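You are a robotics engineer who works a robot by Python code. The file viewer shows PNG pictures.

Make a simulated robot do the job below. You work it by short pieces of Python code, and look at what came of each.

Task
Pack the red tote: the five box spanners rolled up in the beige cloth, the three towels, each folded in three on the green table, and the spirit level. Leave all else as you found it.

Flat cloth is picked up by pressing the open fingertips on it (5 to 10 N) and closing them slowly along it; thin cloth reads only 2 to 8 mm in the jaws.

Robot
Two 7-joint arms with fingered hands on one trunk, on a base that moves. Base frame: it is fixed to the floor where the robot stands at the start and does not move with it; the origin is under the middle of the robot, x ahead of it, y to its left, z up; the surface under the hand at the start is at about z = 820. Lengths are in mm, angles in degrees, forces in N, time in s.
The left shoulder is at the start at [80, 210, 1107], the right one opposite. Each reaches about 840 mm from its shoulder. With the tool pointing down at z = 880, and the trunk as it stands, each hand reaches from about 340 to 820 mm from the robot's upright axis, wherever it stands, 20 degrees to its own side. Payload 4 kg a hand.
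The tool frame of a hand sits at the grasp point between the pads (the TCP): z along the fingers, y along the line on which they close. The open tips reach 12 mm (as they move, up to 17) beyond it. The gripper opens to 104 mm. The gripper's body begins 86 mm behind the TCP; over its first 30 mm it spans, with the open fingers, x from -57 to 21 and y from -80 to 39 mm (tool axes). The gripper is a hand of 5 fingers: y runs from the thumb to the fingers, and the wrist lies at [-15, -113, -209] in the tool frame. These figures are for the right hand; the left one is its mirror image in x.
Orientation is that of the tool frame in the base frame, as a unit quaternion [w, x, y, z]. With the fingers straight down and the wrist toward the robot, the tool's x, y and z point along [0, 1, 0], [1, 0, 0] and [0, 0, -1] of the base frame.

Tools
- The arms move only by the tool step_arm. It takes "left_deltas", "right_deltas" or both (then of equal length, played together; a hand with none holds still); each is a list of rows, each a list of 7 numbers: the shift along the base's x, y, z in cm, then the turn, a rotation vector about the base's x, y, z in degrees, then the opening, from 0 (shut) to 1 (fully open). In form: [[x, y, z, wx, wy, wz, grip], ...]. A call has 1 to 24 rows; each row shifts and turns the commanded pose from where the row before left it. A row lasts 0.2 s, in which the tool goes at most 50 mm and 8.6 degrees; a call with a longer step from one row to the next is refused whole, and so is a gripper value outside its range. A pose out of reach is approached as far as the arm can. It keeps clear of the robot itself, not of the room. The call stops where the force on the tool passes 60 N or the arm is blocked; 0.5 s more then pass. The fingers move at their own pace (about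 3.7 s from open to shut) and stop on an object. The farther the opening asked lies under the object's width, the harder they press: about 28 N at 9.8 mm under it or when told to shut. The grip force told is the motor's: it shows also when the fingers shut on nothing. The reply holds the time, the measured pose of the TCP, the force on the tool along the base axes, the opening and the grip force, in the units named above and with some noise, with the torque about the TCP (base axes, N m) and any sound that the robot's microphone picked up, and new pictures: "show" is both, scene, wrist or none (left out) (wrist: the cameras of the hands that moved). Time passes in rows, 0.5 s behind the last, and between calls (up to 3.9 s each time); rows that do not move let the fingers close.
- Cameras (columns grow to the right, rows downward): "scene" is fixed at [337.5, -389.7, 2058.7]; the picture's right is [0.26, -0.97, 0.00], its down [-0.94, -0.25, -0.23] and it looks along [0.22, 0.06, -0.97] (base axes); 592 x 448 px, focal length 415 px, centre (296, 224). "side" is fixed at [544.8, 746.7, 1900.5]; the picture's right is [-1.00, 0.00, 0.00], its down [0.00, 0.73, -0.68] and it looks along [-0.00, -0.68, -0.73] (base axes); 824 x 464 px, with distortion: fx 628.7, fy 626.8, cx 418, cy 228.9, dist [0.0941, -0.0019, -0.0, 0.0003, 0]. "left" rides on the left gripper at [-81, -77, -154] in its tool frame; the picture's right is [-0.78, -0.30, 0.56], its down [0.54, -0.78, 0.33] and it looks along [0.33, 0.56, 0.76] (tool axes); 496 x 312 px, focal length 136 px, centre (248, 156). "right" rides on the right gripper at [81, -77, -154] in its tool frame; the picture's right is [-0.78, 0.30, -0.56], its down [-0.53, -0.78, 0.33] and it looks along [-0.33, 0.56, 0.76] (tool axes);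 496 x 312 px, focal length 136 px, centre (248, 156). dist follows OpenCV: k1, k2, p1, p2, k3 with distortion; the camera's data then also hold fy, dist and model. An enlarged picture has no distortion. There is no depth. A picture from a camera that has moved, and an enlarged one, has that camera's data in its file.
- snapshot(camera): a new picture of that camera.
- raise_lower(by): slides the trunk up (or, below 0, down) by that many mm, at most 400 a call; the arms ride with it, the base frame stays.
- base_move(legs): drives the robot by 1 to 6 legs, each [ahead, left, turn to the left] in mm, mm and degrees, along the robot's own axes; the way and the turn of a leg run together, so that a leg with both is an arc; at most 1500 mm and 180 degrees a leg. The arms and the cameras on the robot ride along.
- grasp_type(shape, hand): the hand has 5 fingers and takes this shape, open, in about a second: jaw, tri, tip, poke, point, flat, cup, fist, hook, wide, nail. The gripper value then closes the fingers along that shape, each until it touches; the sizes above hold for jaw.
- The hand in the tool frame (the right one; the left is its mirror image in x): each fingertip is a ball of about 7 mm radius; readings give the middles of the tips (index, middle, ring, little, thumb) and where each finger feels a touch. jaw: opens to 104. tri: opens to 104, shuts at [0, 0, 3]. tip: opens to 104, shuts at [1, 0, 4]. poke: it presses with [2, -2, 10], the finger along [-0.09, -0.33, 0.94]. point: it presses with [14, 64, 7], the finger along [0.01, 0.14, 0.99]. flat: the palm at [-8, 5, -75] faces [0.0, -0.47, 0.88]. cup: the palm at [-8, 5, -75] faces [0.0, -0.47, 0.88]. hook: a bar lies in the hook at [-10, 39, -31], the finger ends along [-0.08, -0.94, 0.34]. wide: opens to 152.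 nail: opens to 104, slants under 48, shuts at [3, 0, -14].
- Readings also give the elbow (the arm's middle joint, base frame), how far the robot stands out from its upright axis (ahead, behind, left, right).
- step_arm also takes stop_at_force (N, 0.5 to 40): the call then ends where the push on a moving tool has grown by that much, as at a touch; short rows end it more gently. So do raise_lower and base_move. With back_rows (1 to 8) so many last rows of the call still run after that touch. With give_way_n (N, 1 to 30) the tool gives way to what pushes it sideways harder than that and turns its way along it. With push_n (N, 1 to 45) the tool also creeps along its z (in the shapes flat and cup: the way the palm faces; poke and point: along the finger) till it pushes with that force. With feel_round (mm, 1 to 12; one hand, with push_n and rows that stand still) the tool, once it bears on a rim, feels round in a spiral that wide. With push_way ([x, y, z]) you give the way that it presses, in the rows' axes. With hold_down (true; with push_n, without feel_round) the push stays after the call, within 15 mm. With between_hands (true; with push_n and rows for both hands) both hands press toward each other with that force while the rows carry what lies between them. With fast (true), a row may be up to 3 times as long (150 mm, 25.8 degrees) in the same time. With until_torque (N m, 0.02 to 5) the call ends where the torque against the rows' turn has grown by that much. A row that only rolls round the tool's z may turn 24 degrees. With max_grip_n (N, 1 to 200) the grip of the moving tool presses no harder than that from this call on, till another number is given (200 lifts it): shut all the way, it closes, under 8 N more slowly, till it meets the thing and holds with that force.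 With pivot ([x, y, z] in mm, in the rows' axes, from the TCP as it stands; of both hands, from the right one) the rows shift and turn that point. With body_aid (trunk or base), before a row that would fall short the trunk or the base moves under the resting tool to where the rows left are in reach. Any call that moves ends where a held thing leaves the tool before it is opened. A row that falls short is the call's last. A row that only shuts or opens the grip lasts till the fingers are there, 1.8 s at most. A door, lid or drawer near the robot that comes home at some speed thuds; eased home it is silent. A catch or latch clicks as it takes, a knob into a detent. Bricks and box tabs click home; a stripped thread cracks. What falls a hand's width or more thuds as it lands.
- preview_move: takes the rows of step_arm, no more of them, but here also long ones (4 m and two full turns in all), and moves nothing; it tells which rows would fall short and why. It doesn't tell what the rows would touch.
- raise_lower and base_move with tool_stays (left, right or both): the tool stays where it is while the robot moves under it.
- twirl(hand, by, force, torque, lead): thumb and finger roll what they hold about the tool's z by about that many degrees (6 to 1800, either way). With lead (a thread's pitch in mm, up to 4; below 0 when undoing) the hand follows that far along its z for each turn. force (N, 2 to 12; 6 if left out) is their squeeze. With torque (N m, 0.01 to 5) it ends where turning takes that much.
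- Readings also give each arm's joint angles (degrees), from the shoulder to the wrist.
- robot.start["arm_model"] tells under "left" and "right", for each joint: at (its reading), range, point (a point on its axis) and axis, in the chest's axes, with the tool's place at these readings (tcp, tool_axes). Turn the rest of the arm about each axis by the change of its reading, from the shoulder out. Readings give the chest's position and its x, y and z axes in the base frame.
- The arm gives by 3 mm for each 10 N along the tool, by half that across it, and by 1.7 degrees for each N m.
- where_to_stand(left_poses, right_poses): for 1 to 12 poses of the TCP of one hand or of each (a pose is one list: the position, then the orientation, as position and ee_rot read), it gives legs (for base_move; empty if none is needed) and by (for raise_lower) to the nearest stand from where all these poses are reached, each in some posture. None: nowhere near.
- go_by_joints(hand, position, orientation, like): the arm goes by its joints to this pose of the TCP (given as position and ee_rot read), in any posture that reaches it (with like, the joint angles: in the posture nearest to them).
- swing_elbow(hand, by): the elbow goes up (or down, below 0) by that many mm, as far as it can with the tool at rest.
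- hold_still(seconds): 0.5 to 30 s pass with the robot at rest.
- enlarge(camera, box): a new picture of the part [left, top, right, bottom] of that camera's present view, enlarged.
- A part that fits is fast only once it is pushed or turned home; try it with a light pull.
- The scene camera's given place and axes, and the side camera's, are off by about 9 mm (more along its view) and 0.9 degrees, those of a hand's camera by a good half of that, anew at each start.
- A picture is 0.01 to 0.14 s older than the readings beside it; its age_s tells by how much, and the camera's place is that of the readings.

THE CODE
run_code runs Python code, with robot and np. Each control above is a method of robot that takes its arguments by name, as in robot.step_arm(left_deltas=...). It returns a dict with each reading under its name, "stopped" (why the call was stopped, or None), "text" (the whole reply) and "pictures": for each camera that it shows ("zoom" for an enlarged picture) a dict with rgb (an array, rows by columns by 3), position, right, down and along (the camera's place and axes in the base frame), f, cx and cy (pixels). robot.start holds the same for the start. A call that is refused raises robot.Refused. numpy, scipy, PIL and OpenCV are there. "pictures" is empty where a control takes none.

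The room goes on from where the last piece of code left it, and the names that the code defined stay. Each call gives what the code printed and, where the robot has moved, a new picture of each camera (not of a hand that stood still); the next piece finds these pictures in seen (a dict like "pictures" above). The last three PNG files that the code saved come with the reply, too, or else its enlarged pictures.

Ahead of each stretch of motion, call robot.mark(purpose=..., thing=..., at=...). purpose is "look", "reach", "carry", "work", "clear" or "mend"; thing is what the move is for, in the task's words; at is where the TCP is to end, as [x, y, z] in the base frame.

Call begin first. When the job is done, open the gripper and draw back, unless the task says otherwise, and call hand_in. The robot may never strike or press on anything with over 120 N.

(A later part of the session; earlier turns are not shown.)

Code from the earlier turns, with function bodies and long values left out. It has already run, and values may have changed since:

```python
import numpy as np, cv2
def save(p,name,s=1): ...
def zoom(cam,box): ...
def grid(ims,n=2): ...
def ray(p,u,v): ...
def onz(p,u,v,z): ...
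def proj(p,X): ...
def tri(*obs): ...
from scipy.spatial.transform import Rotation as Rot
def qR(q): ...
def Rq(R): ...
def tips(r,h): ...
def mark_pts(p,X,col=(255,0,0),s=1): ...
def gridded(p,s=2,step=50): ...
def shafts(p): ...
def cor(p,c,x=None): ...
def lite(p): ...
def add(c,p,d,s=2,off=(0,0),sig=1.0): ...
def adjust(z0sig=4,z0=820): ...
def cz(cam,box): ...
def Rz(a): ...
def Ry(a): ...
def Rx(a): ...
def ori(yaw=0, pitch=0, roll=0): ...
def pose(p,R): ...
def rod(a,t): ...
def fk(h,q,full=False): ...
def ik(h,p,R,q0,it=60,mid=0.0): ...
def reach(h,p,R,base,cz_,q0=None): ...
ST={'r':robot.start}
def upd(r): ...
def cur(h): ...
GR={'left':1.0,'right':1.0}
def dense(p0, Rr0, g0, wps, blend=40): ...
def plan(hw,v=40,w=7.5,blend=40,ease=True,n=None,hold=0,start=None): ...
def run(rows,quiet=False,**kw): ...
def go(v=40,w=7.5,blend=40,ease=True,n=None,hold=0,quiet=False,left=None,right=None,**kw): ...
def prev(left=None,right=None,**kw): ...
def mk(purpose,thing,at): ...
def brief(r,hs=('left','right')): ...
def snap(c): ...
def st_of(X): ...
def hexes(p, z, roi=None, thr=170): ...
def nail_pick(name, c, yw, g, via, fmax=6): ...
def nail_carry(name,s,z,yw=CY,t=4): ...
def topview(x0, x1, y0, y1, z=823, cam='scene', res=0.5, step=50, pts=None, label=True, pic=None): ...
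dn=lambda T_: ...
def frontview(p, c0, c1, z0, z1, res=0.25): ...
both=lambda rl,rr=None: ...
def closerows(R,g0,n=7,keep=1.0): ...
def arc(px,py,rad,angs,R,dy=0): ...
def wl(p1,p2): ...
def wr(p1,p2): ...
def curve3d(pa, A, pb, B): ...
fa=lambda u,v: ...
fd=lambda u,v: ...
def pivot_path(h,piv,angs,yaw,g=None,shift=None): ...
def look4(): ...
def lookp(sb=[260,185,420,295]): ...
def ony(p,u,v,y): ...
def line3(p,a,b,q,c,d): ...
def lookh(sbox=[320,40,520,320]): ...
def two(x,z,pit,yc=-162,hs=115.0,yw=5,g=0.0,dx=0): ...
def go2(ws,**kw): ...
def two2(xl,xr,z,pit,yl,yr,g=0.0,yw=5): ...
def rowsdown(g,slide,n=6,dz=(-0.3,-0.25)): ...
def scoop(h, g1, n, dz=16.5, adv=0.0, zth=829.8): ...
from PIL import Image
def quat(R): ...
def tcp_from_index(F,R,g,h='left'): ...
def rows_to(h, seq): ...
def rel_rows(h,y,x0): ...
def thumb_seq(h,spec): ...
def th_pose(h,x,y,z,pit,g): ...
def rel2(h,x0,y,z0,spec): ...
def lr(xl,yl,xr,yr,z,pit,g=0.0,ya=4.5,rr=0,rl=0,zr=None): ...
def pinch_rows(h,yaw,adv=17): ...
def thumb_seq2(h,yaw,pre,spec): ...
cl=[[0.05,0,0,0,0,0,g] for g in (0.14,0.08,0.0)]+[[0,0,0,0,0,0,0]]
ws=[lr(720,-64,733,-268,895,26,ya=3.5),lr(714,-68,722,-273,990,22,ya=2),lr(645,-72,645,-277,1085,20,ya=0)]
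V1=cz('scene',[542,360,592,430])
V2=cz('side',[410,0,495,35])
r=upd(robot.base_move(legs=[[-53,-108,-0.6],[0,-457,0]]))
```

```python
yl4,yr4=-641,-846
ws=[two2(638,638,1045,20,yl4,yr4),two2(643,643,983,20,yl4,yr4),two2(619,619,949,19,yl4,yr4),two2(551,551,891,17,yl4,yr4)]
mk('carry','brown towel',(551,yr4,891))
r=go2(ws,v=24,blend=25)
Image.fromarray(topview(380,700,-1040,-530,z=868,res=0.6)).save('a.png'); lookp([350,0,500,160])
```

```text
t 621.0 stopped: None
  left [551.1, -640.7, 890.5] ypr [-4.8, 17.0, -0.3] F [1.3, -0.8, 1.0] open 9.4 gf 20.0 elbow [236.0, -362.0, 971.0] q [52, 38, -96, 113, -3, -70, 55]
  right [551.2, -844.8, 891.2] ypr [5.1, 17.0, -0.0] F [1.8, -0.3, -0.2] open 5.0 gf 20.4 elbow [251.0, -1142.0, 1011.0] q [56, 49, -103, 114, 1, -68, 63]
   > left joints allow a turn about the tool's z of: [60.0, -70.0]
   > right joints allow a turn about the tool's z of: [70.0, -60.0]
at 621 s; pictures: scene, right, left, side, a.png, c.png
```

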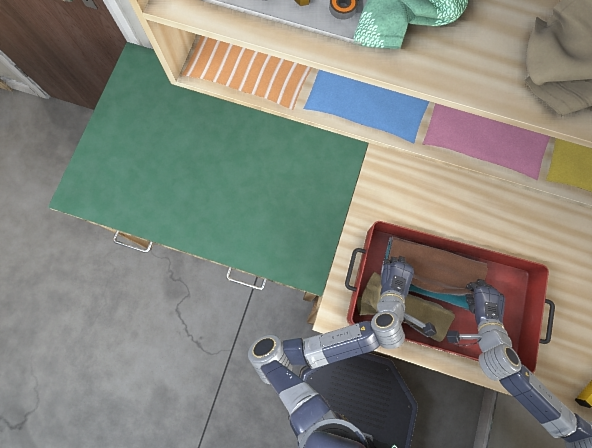

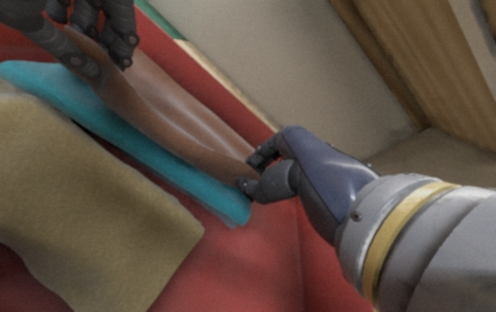

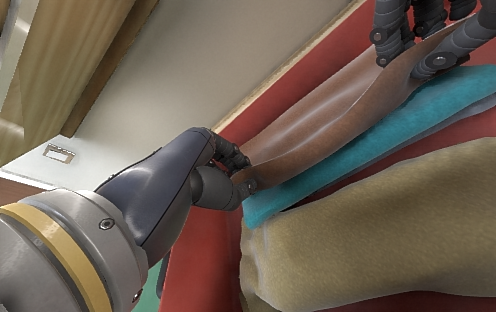

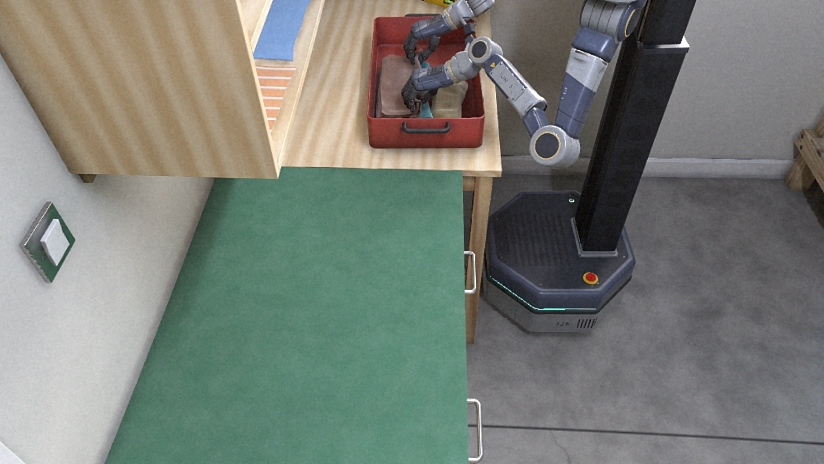

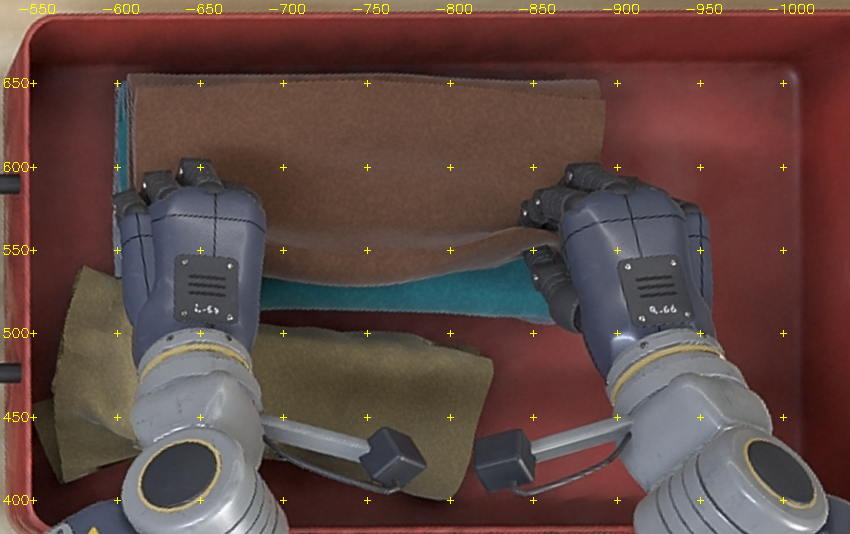

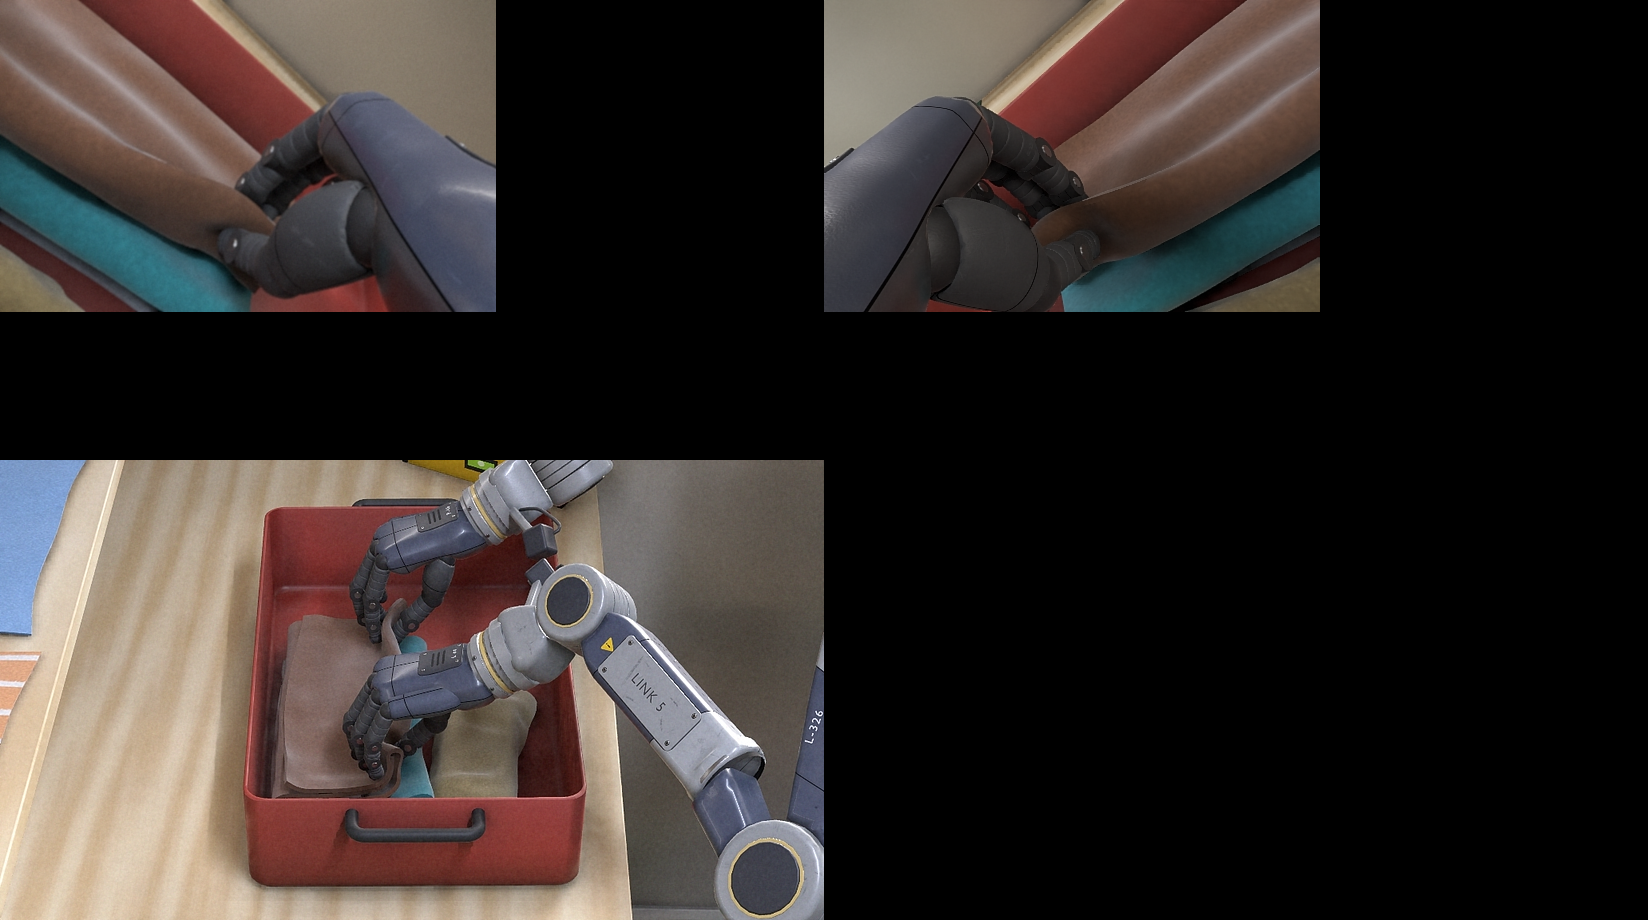

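```python
ql=ST['r']['left_joint angles']; qr=ST['r']['right_joint angles']
G=np.array([438.5,-1271.6,846]); Pl=np.array([529,-958,850.])
def track(h,poses,base,q0):
    q=q0; out=[]
    for P,R in poses:
        d=reach(h,P,R,base,1204,q); q=d['q']; out.append(d)
    return out
def interp(p0,y0,p1,y1,n=6,pit=3): return [(p0+(p1-p0)*t,ori(y0+(y1-y0)*t,pit,0)) for t in np.linspace(0,1,n+1)[1:]]
for h,q0 in (('right',qr),('left',ql)):
  for base in [(55,-730,0),(55,-730,-25),(80,-780,-25),(80,-800,-45),(100,-850,-45),(100,-850,-65)]:
    B=Rz(base[2]); p0=np.array([base[0],base[1],0])+B@[490,-115 if h=='right' else 90,990]
    o=track(h,interp(p0,base[2],G+[0,0,120],-121)+[(G,ori(-121,3,0))]+interp(G+[0,0,150],-121,Pl+[0,0,140],-92,4)+[(Pl,ori(-92,3,0))],base,q0)
    print(h,base,'maxerr',max(d['e'] for d in o),'minmarg',min(d['marg'] for d in o),'min elbow y',min(d['elbow'][1] for d in o))
    print('    grasp',o[6]['q'],o[6]['elbow'],'place',o[-1]['q'],o[-1]['elbow'])
```

```text
right (55, -730, 0) maxerr 0.0 minmarg 9 min elbow y -1228.0
    grasp [  72.   74. -104.   78.   47. -101.  132.] [  207. -1223.  1128.] place [  26.   80. -110.   82.   64. -105.  153.] [  395. -1087.  1158.]
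right (55, -730, -25) maxerr 0.0 minmarg 8 min elbow y -1235.0
    grasp [  27.   71.  -92.   53.   43. -101.  125.] [  197. -1192.  1110.] place [ -11.   75.  -99.   54.   55. -103.  135.] [  317. -1043.  1131.]
right (80, -780, -25) maxerr 0.0 minmarg 7 min elbow y -1283.0
    grasp [  30.   75. -102.   67.   54. -103.  137.] [  217. -1253.  1132.] place [ -16.   77. -104.   57.   63. -104.  143.] [  352. -1067.  1145.]
right (80, -800, -45) maxerr 0.0 minmarg 6 min elbow y -1301.0
    grasp [  -6.   72.  -89.   42.   45. -101.  126.] [  198. -1198.  1111.] place [ -50.   72.  -81.   26.   41. -100.  123.] [  275. -1000.  1110.]
right (100, -850, -45) maxerr 0.0 minmarg 4 min elbow y -1351.0
    grasp [  -5.   75. -100.   54.   57. -104.  138.] [  218. -1257.  1132.] place [ -55.   73.  -84.   26.   46. -103.  129.] [  295. -1024.  1115.]
right (100, -850, -65) maxerr 136.8 minmarg 2 min elbow y -1308.0
    grasp [-40.  72. -73.  19.  32. -96. 117.] [  194. -1144.  1104.] place [-90.  80. -62.   4.  26. -84. 110.] [ 219. -902. 1142.]
left (55, -730, 0) maxerr 460.5 minmarg 2 min elbow y -794.0
    grasp [ -68.  104.  -17.    4.   74.  -50. -106.] [ 252. -794. 1256.] place [-19.  58. -52.  45.  70. -60. -47.] [ 377. -588. 1038.]
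left (55, -730, -25) maxerr 309.4 minmarg 2 min elbow y -853.0
    grasp [-45.  94. -19.   4.  70. -51. -92.] [ 326. -853. 1207.] place [ 24.  50. -69.  76.  65. -61. -30.] [ 442. -557. 1006.]
left (80, -780, -25) maxerr 127.1 minmarg 2 min elbow y -897.0
    grasp [-40.  80. -24.   4.  66. -56. -77.] [ 371. -886. 1136.] place [ 37.  46. -76.  89.  63. -63. -28.] [ 444. -559.  991.]
left (80, -800, -45) maxerr 0.0 minmarg 24 min elbow y -881.0
    grasp [ -1.  59. -52.  44.  72. -61. -50.] [ 471. -876. 1038.] place [ 83.  46. -94. 106.  64. -62. -29.] [ 444. -558.  996.]
left (100, -850, -45) maxerr 0.0 minmarg 18 min elbow y -886.0
    grasp [ 11.  53. -63.  63.  70. -61. -40.] [ 511. -874. 1018.] place [  89.   72. -115.  113.   78.  -38.  -24.] [ 501. -545. 1118.]
left (100, -850, -65) maxerr 7.1 minmarg 2 min elbow y -938.0
    grasp [ 47.  46. -72.  84.  65. -64. -34.] [ 534. -878.  993.] place [  32.   -5.   31.  119.   45. -108.  -72.] [ 286. -818.  907.]
at 621 s; pictures: none, as the robot has not moved
```

```python
spec=((2,0,17,.10),(4,1,17,.16),(6,3,17,.22),(8,7,17,.28),(10,13,16,.34),(11,24,15,.40))
sl=rel2('left',551,-641,891,spec); sr=rel2('right',551,-845,891,spec)
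ra={'left_deltas':rows_to('left',sl),'right_deltas':rows_to('right',sr)}
GR['left']=GR['right']=0.40
RG=ori(-121,3,0); G=np.array([440.5,-1272.8,846])
L=[(np.array([540,-640,965.]),ori(-5,14,0),0.42),(np.array([520,-600,1010.]),ori(-6,16,0),0.45),(np.array([490,-550,1030.]),ori(-8,18,0),0.45),(np.array([475,-530,1035.]),ori(-8,20,0),0.45)]
Rw=[(np.array([542,-855,970.]),ori(0,13,0),0.42),(np.array([530,-1010,1005.]),ori(-45,8,0),0.42),(np.array([465,-1210,975.]),ori(-103,4,0),0.42),(G+[0,0,62],RG,0.42)]
rb=plan({'left':L,'right':Rw},v=40,w=8,blend=40,start={'left':sl[-1][:2],'right':sr[-1][:2]})
rows={k:ra[k]+rb[k] for k in ra}; print(len(rows['left_deltas']))
def merge(rs,k=2):
    out=[]
    for i in range(0,len(rs),k):
        c=rs[i:i+k]; R=Rot.identity()
        for x in c: R=Rot.from_rotvec(np.radians(x[3:6]))*R
        out.append([float(v) for v in np.r_[np.sum([x[:3] for x in c],0),np.degrees(R.as_rotvec()),c[-1][6]]])
    return out
print(robot.preview_move(**{k:merge(v) for k,v in rows.items()})['text'])
ext=merge(rows['right_deltas'])+[[0,0,-6.2,0,0,0,0.42],[0,0,15,0,0,0,0.2],[4.4,15.7,0,0,0,14,0.2],[4.4,15.7,0,0,0,15,0.2],[0,0,-14.6,0,0,0,0.2]]
print(len(ext),robot.preview_move(right_deltas=ext,left_deltas=merge(rows['left_deltas'])+[[0,0,0,0,0,0,.45]]*5)['text'])
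```

```text
24
every row is in reach
left fingertips at the last pose, as now bent (base frame): [[487.0, -538.0, 1036.0], [488.0, -520.0, 1037.0], [486.0, -503.0, 1038.0], [486.0, -488.0, 1050.0], [470.0, -531.0, 1033.0]]
right fingertips at the last pose, as now bent (base frame): [[439.0, -1285.0, 905.0], [425.0, -1277.0, 905.0], [413.0, -1263.0, 908.0], [401.0, -1256.0, 920.0], [445.0, -1267.0, 906.0]]
17 every row is in reach
left fingertips at the last pose, as now bent (base frame): [[487.0, -538.0, 1036.0], [488.0, -520.0, 1037.0], [486.0, -503.0, 1038.0], [486.0, -488.0, 1050.0], [470.0, -531.0, 1033.0]]
right fingertips at the last pose, as now bent (base frame): [[533.0, -970.0, 847.0], [517.0, -970.0, 847.0], [500.0, -963.0, 850.0], [486.0, -963.0, 862.0], [529.0, -952.0, 848.0]]
at 621 s; pictures: scene, side
```

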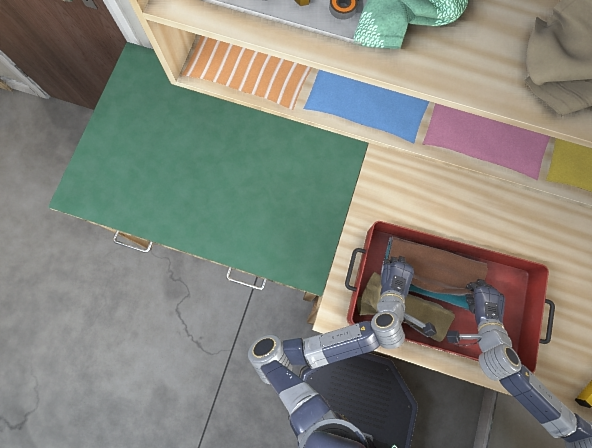

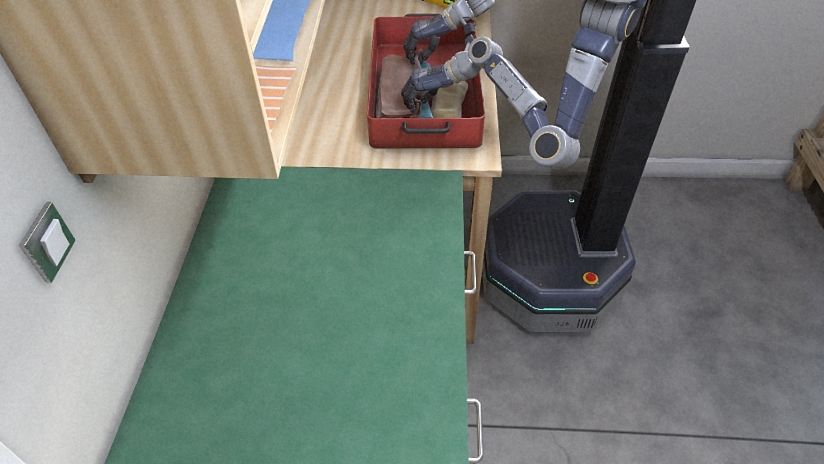

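```python
Wz=cz('side',[495,130,700,200]); Image.fromarray(gridded(Wz,2)).save('a.png')
D=snap('side')
for u,v in ((520,173),(560,174),(680,177),(760,178)): print(onz(D,u,v,0).round())
q=qr; p,R=cur('right')
for x in rows['right_deltas']:
    p=p+np.array(x[:3])*10; R=Rot.from_rotvec(np.radians(x[3:6])).as_matrix()@R
    d=reach('right',p,R,(55.4,-729.4,0.2),1204,q); q=d['q']
    print(p.round(),d['elbow'],d['marg'])
```

```text
[   93. -1342.     0.]
[  -83. -1334.     0.]
[ -596. -1310.     0.]
[ -926. -1301.    -0.]
[ 549. -845.  891.] [  170. -1040.   922.] 33
[ 547. -845.  892.] [ 137. -962.  904.] 32
[ 545. -845.  894.] [ 134. -956.  904.] 32
[ 543. -845.  898.] [ 135. -955.  904.] 31
[ 541. -845.  904.] [ 143. -957.  904.] 30
[ 540. -845.  915.] [ 156. -962.  905.] 29
[ 541. -849.  938.] [ 182. -965.  908.] 28
[ 541. -865.  969.] [ 214. -957.  914.] 24
[ 539. -889.  978.] [ 216. -926.  914.] 21
[ 537. -916.  984.] [ 212. -855.  926.] 23
[ 535. -944.  990.] [ 211. -724. 1008.] 26
[ 533. -971.  996.] [ 228. -693. 1060.] 28
[ 530. -998. 1001.] [ 247. -691. 1077.] 30
[  524. -1025.  1001.] [ 265. -696. 1083.] 31
[  516. -1052.   999.] [ 281. -705. 1085.] 32
[  507. -1080.   995.] [ 298. -716. 1084.] 34
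[  499. -1107.   990.] [ 316. -730. 1084.] 37
[  490. -1134.   986.] [ 334. -748. 1084.] 40
[  481. -1161.   982.] [ 352. -768. 1085.] 43
[  472. -1188.   977.] [ 369. -791. 1085.] 44
[  463. -1214.   965.] [ 382. -816. 1081.] 42
[  452. -1243.   940.] [ 389. -846. 1070.] 42
[  444. -1264.   918.] [ 391. -869. 1061.] 41
[  441. -1273.   908.] [ 392. -880. 1057.] 40
at 621 s; pictures: a.png
```

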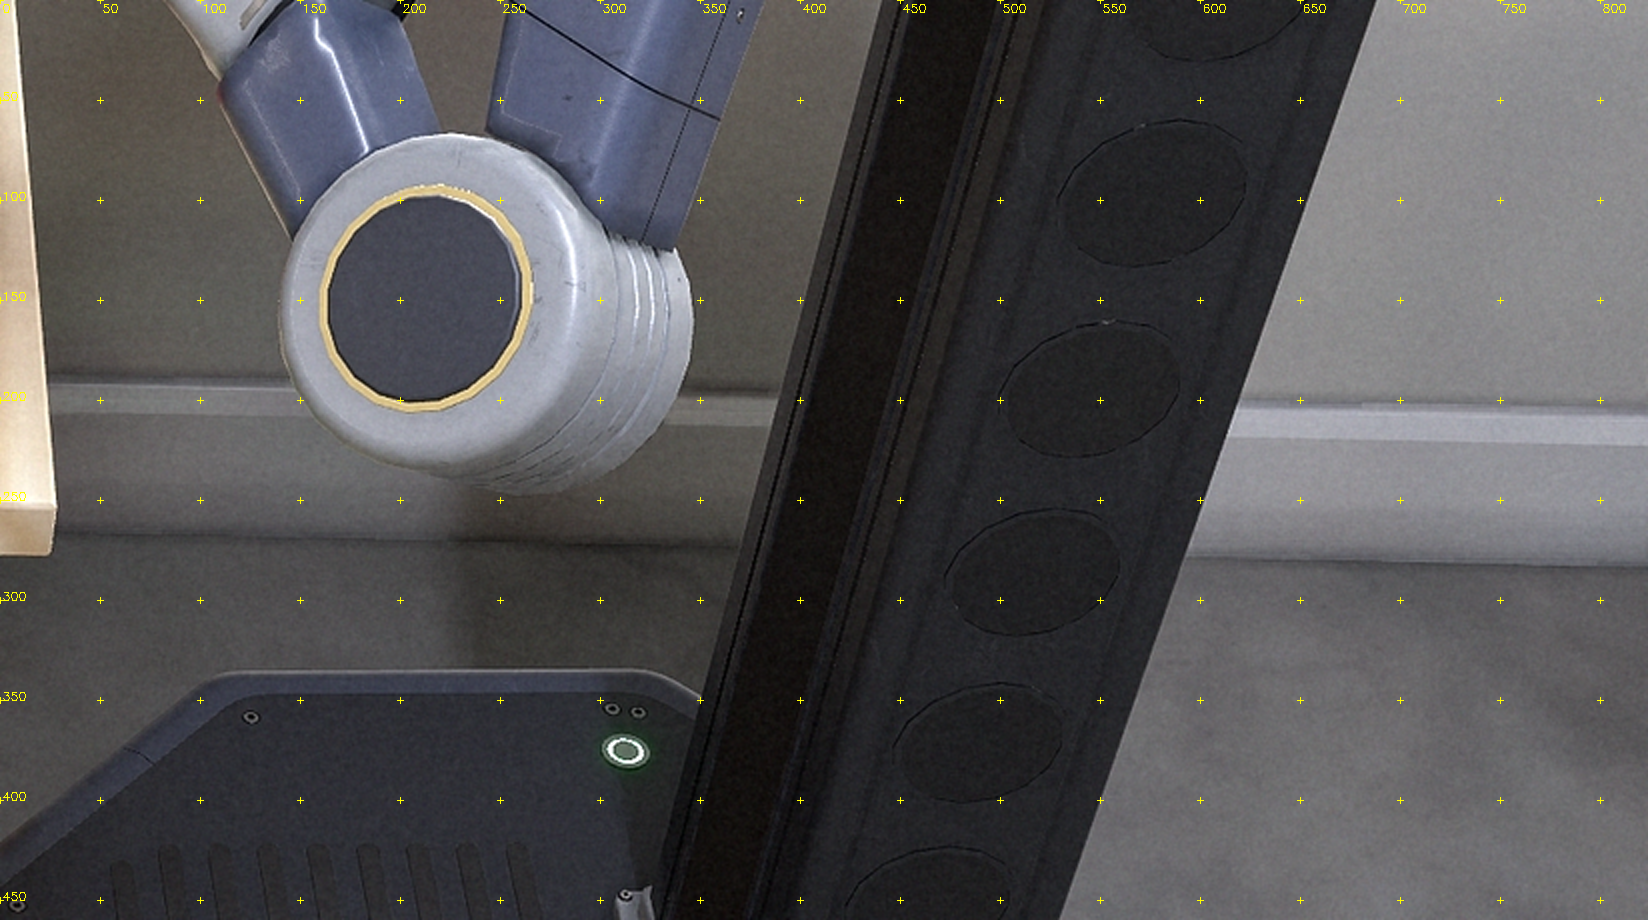

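```python
mk('reach','spirit level',G+[0,0,62])
r=run(rows); print(tips(r,'right').round())
V3=cz('right',[130,80,370,312]); Image.fromarray(gridded(V3,2)).save('a.png')
Image.fromarray(topview(380,700,-1040,-530,z=872,res=0.6)).save('b.png')
```

```text
t 626.6 stopped: None
  left [474.6, -530.1, 1035.0] ypr [-8.0, 19.7, 0.4] F [0.8, -1.4, 1.2] open 45.8 gf 0.0 elbow [167.0, -306.0, 997.0] q [76, 47, -76, 140, 33, -83, 31]
  right [439.7, -1273.9, 907.5] ypr [-120.9, 3.1, 0.0] F [0.1, 0.0, -1.6] open 41.5 gf 0.2 elbow [212.0, -1233.0, 1203.0] q [72, 89, -108, 83, 62, -100, 134]
   > left joints allow a turn about the tool's z of: [240.0, -30.0]
   > right joints allow a turn about the tool's z of: [60.0, -90.0]
[[  429. -1301.   906.]
 [  416. -1293.   905.]
 [  400. -1285.   909.]
 [  388. -1278.   921.]
 [  456. -1249.   904.]]
at 627 s; pictures: scene, right, left, side, a.png, b.png
```

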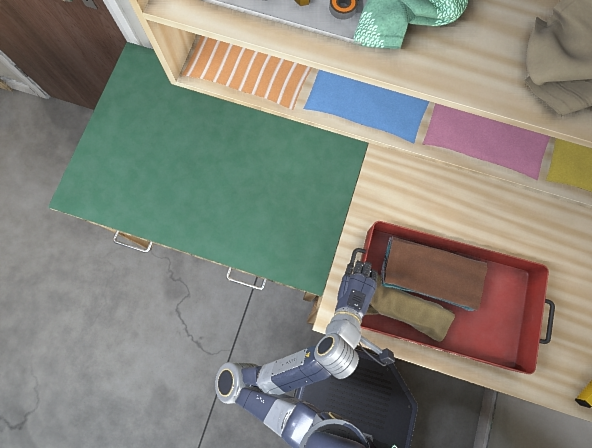

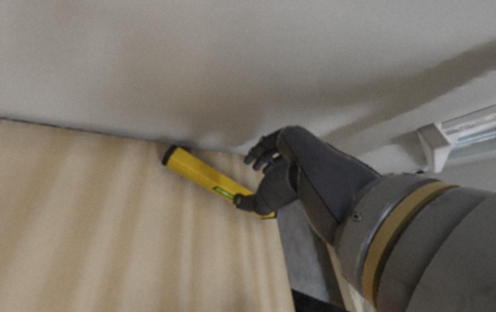

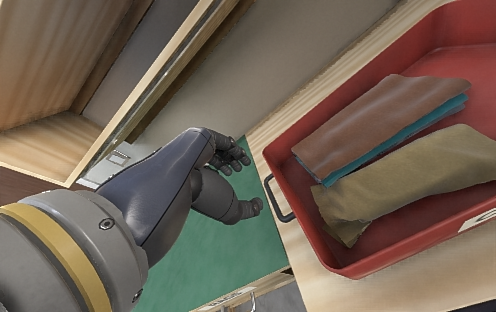

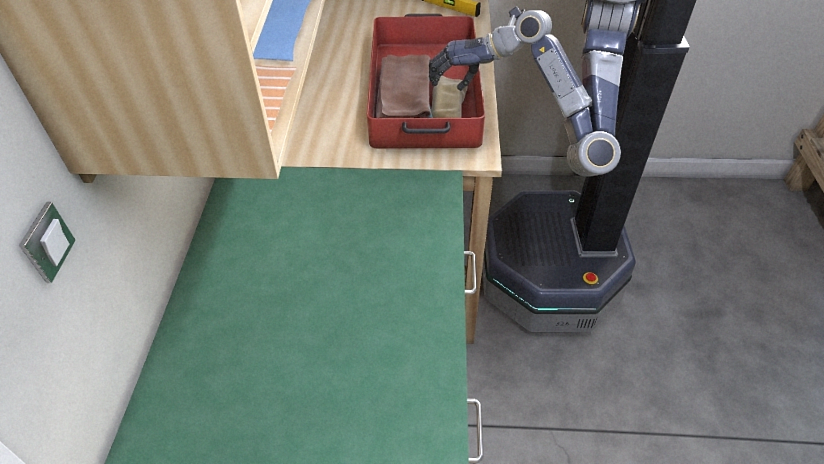

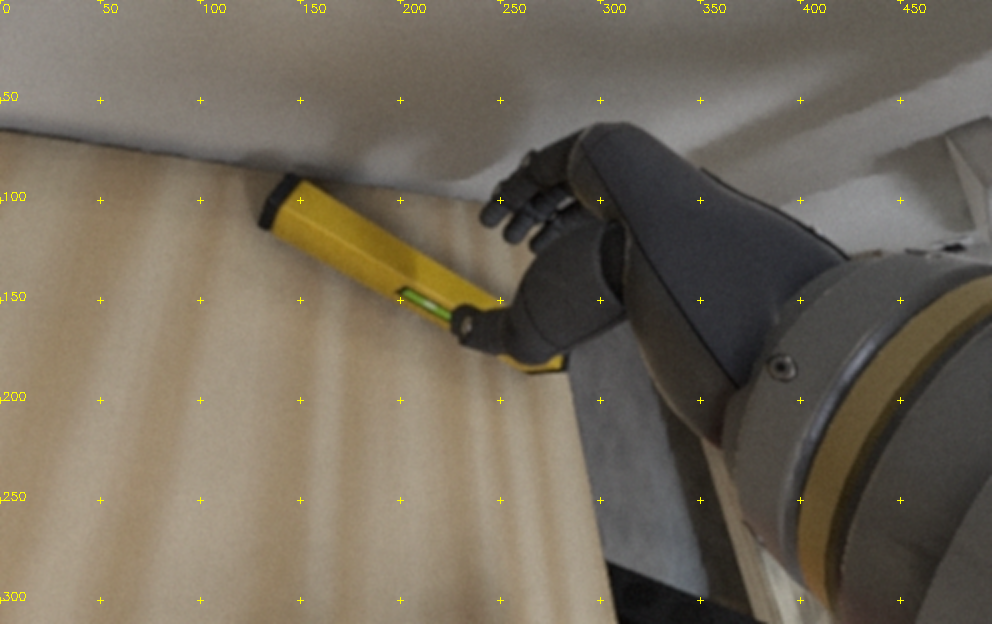

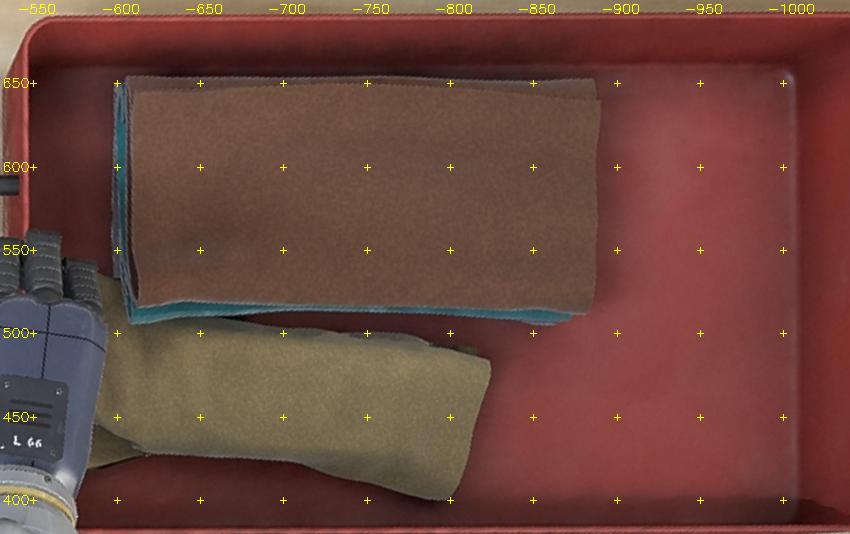

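```python
V4=cz('right',[150,130,290,230]); Image.fromarray(gridded(V4,2)).save('a.png')
d=np.array([0.857,-0.515]); nn=np.array([-0.515,-0.857]); C=np.array([438.5,-1271.6])
im=gridded(V4,2)
for a in (-107,107):
  for b in (-9,9):
    for z in (821,861):
        xy=C+a*d+b*nn; uv=proj(V4,[[xy[0],xy[1],z]])[0]; cv2.circle(im,(int(uv[0]*2),int(uv[1]*2)),3,(255,0,0),1)
for b in (-9,9):
    uv=proj(V4,[[*(C+a*d+b*nn),861] for a in (-107,107)])*2; cv2.line(im,tuple(uv[0].astype(int)),tuple(uv[1].astype(int)),(0,0,255),1)
Image.fromarray(im).save('a.png')
```

```text
at 627 s; pictures: a.png
```

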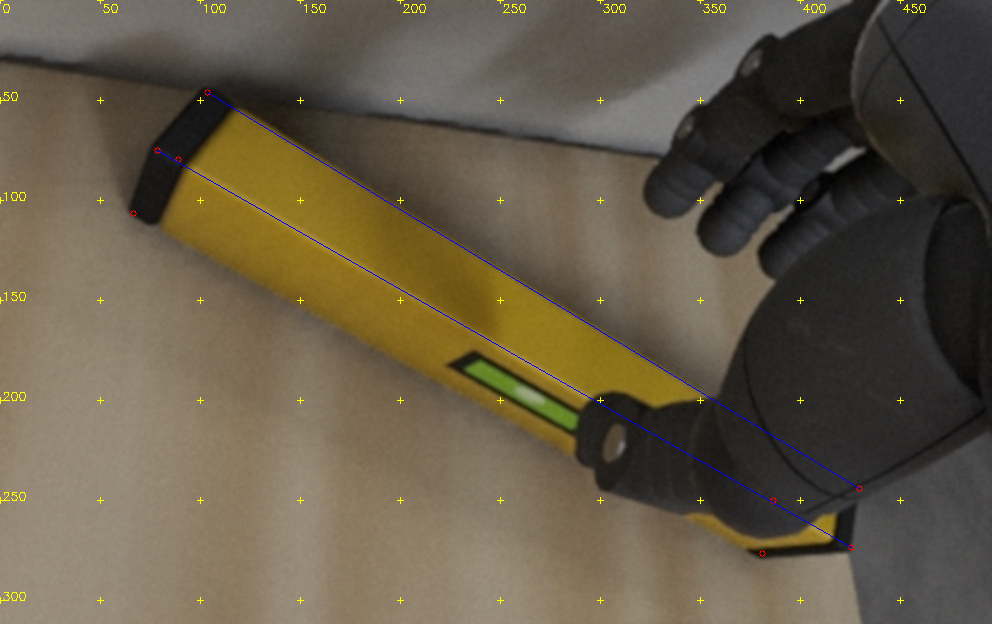

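```python
RG=ori(-121,1,0); G=np.array([440.5,-1272.8,846])
seq=[(G+[0,0,z],RG,g) for z,g in ((48,.42),(28,.42),(10,.40),(2,.35),(0,.29),(0,.23),(0,.17),(0,.11),(0,0),(0,0))]
mk('reach','spirit level',G)
r=run({'right_deltas':rows_to('right',seq)},max_grip_n=20); print(r['right_fingertips'])
Image.fromarray(grid([cz('right',[130,110,310,260])['rgb'],cz('side',[410,0,495,35])['rgb']])).save('a.png')
```

```text
t 629.2 stopped: None
  right [440.3, -1272.0, 846.8] ypr [-120.9, 1.0, -0.1] F [0.0, -1.0, -0.7] open 20.3 gf 20.1 elbow [216.0, -1230.0, 1169.0] q [71, 82, -112, 78, 58, -94, 135]
   > left_mean force: [0.19, -0.17, 1.73]
   > right_mean force: [-0.04, -0.98, -0.96]
   > right_touch: [[5.7, 12.5, 2.9], [-9.4, 11.9, 2.7], [-26.9, 10.9, 0.3], -, [0.8, -7.5, 1.8]]
   > right joints allow a turn about the tool's z of: [70.0, -100.0]
[[5.5, 18.0, 3.6], [-11.2, 16.3, 2.6], [-27.0, 15.9, 0.2], [-42.6, 15.5, -12.5], [1.5, -12.3, 1.1]]
at 629 s; pictures: scene, right, side, a.png
```

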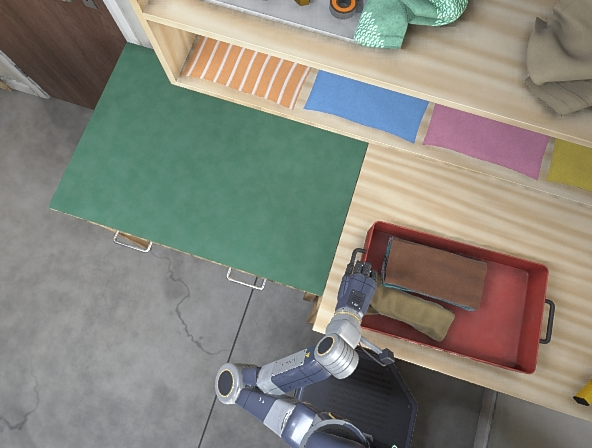

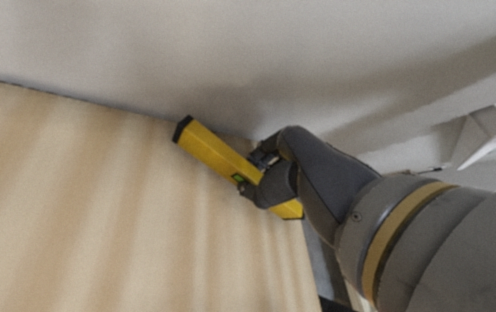

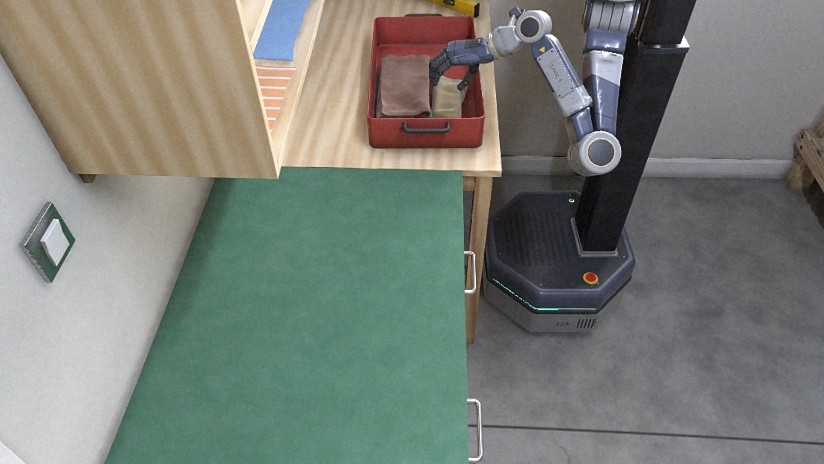

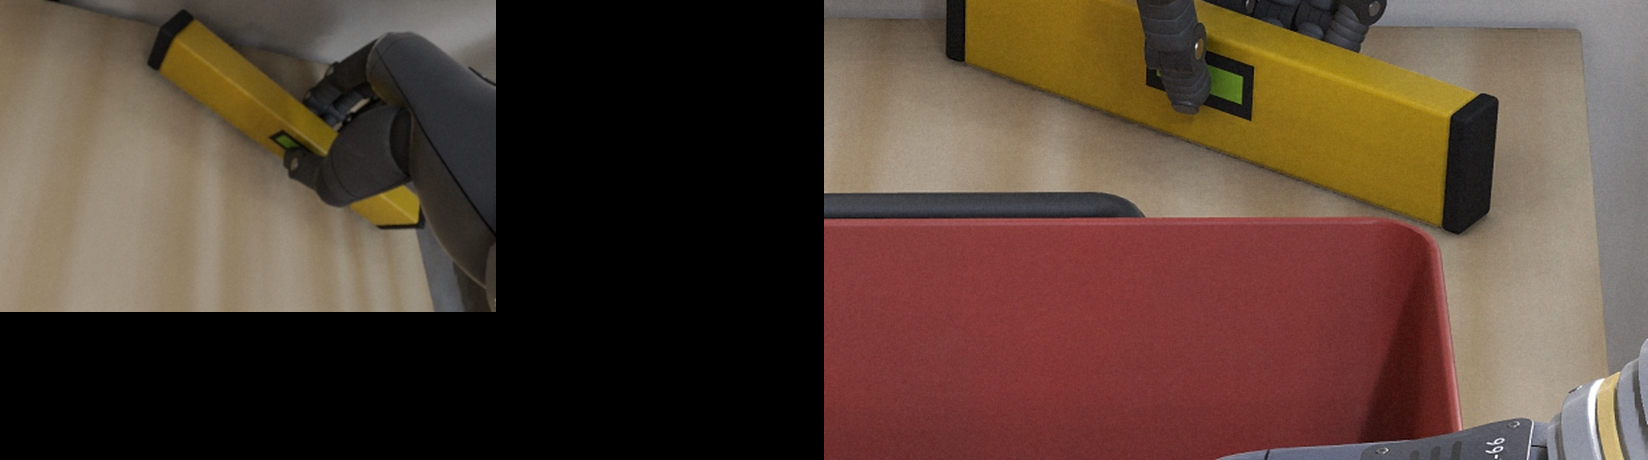

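```python
Rw=[(np.array([446,-1255,915.]),ori(-119,1,0),0),(np.array([470,-1170,988.]),ori(-108,1,0),0),(np.array([522,-975,992.]),ori(-92,1,0),0),(np.array([529,-953,960.]),ori(-90,1,0),0),(np.array([529,-953,880.]),ori(-90,1,0),0)]
prev(right=Rw,v=30,blend=30)
mk('carry','spirit level',(529,-953,851))
r=go(right=Rw,v=30,blend=30,hold=1)
V4=cz('right',[100,80,340,280]); V5=cz('side',[365,10,490,90]); V6=cz('scene',[440,240,580,390])
Image.fromarray(grid([gridded(V4,1),gridded(V6,1),gridded(V5,1)])).save('a.png')
```

```text
18 rows: every row is in reach
right fingertips at the last pose, as now bent (base frame): [[534.0, -972.0, 876.0], [518.0, -970.0, 877.0], [502.0, -969.0, 880.0], [486.0, -969.0, 892.0], [530.0, -942.0, 878.0]]
t 633.9 stopped: None
  right [529.8, -953.6, 880.4] ypr [-90.6, 1.0, -0.1] F [-0.2, 1.1, -0.3] open 19.6 gf 19.8 elbow [404.1, -1076.0, 1233.0] q [24, 94, -119, 87, 79, -96, 155]
   > right_touch: [[6.1, 13.5, 2.6], [-9.5, 12.4, 3.2], [-26.7, 11.1, 0.0], [-42.2, 9.9, -12.4], [2.1, -7.1, 1.5]]
   > right joints allow a turn about the tool's z of: [30.0, -60.0]
at 634 s; pictures: scene, right, side, a.png
```

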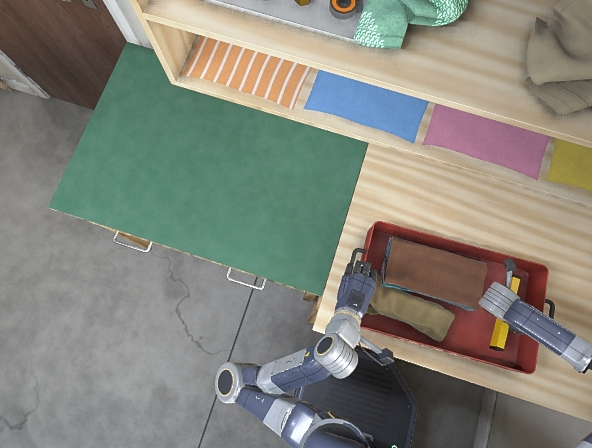

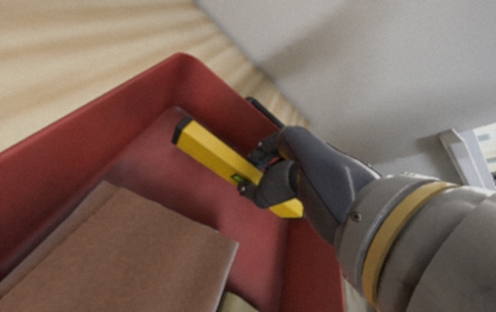

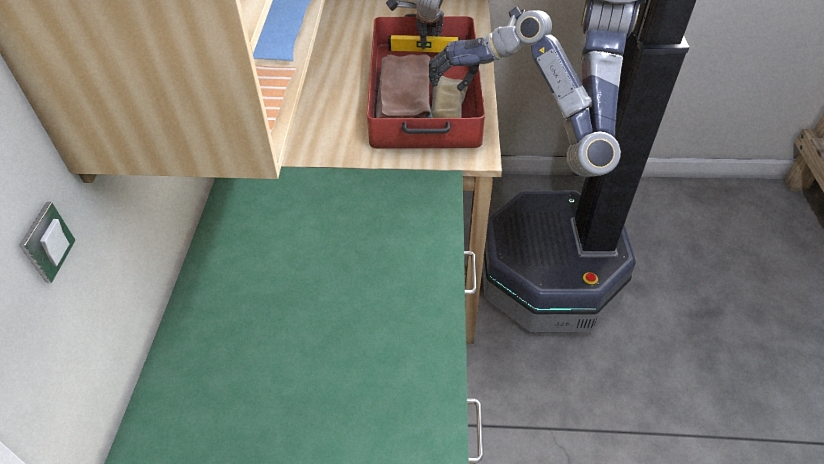

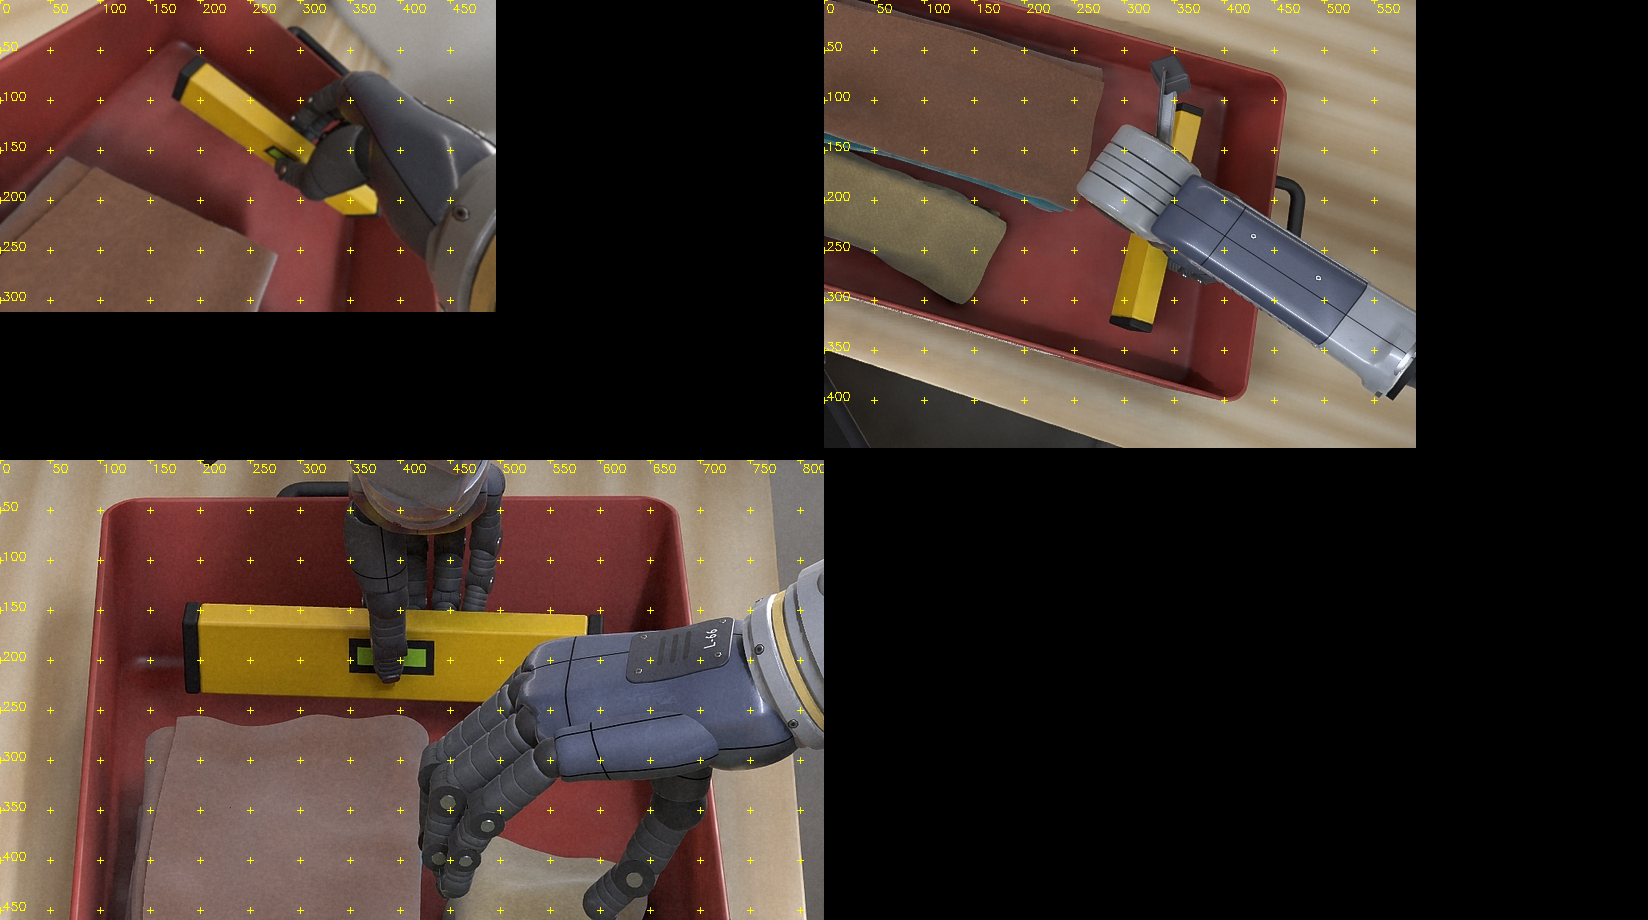

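```python
rw=[[0,0,-1.0,0,0,0,0],[0,0,-0.8,0,0,0,0],[0,0,-0.5,0,0,0,0]]+[[0,0,-0.25,0,0,0,0]]*6
r=run({'right_deltas':rw},stop_at_force=5); print(r['right_fingertips'])
V4=cz('right',[100,80,340,280]); V5=cz('side',[365,10,490,90])
Image.fromarray(grid([gridded(V4,1),gridded(V5,1)])).save('a.png')
```

```text
t 636.4 stopped: stopped in row 8 (right hand): the force on the tool changed by as much as was asked; the commanded pose now lies on the row's line, as far along as the tool got
  right [529.9, -953.2, 851.7] ypr [-90.6, 1.0, 0.0] F [1.8, -0.2, -1.2] open 19.2 gf 20.3 elbow [408.0, -1071.0, 1215.0] q [22, 90, -121, 84, 76, -94, 156]
   > right_touch: [[7.4, 13.4, 3.4], [-10.8, 12.6, 2.3], [-26.3, 11.4, -0.2], [-42.7, 10.4, -11.4], [0.1, -8.5, 1.6]]
   > right joints allow a turn about the tool's z of: [30.0, -80.0]
   > stopped in row 8 (right hand): the force on the tool changed by as much as was asked; the commanded pose now lies on the row's line, as far along as the tool got
[[6.3, 16.8, 3.9], [-11.2, 16.3, 2.6], [-27.6, 16.3, 0.5], [-42.0, 15.7, -12.1], [0.8, -12.6, 2.4]]
at 636 s; pictures: scene, right, side, a.png
```

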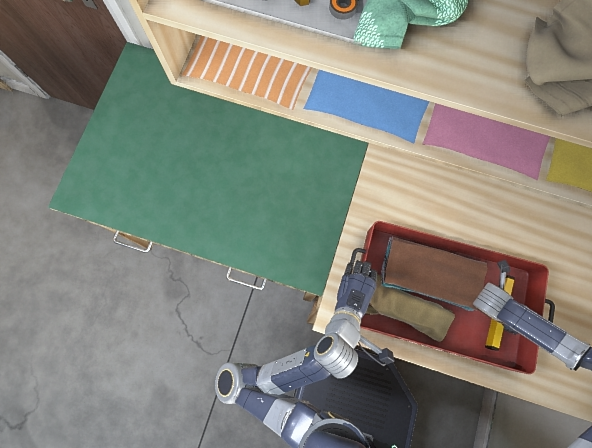

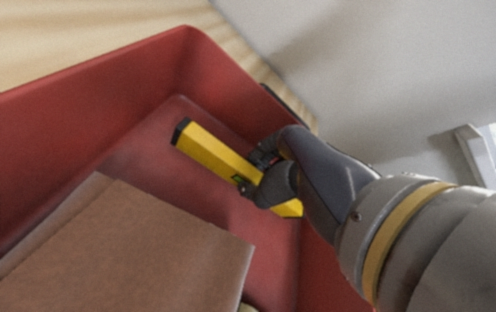

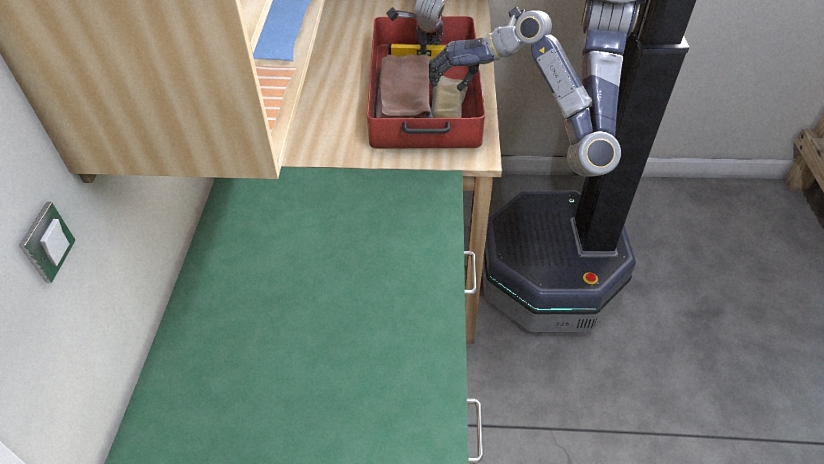

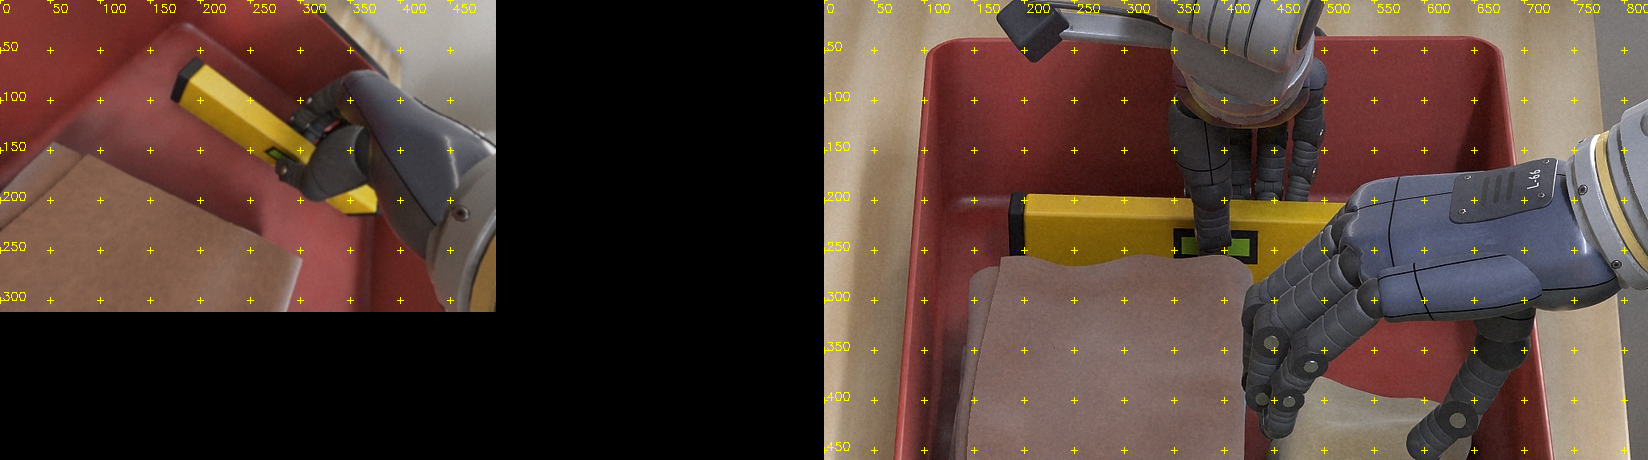

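```python
p,R=cur('right'); Rn=ori(-90.6,1,0)
seq=[(p+[0,0,dz],Rn,g) for dz,g in ((-0.7,.16),(-0.7,.21),(-0.7,.26),(-0.7,.31),(-0.7,.36),(4,.38),(18,.38),(42,.38))]
ra=rows_to('right',seq); GR['right']=0.38
Rw=[(np.array([528,-950,975.]),ori(-82,3,0),0.42),(np.array([500,-940,1020.]),ori(-45,12,0),0.45),(np.array([470,-925,1040.]),ori(-10,20,0),0.45)]
rb=plan({'right':Rw},v=35,w=8,blend=40,start={'right':seq[-1][:2]})
rows={'right_deltas':ra+rb['right_deltas']}; print(len(rows['right_deltas']),robot.preview_move(**rows)['text'][:60])
mk('clear','spirit level',(470,-925,1040))
r=run(rows)
Image.fromarray(topview(370,700,-1050,-520,z=850,res=0.5)).save('a.png')
Image.fromarray(grid([cz('side',[355,0,500,160])['rgb'],snap('left')['rgb'],snap('right')['rgb']])).save('b.png')
```

```text
21 every row is in reach
right fingertips at the last pose, as 
t 642.1 stopped: None
  right [469.0, -925.5, 1039.4] ypr [-9.3, 19.9, -0.4] F [1.0, 0.3, 0.0] open 45.4 gf 0.2 elbow [274.0, -1205.0, 1254.0] q [59, 99, -96, 142, 34, -86, 100]
   > right joints allow a turn about the tool's z of: [70.0, -10.0]
at 642 s; pictures: scene, right, side, a.png, b.png
```

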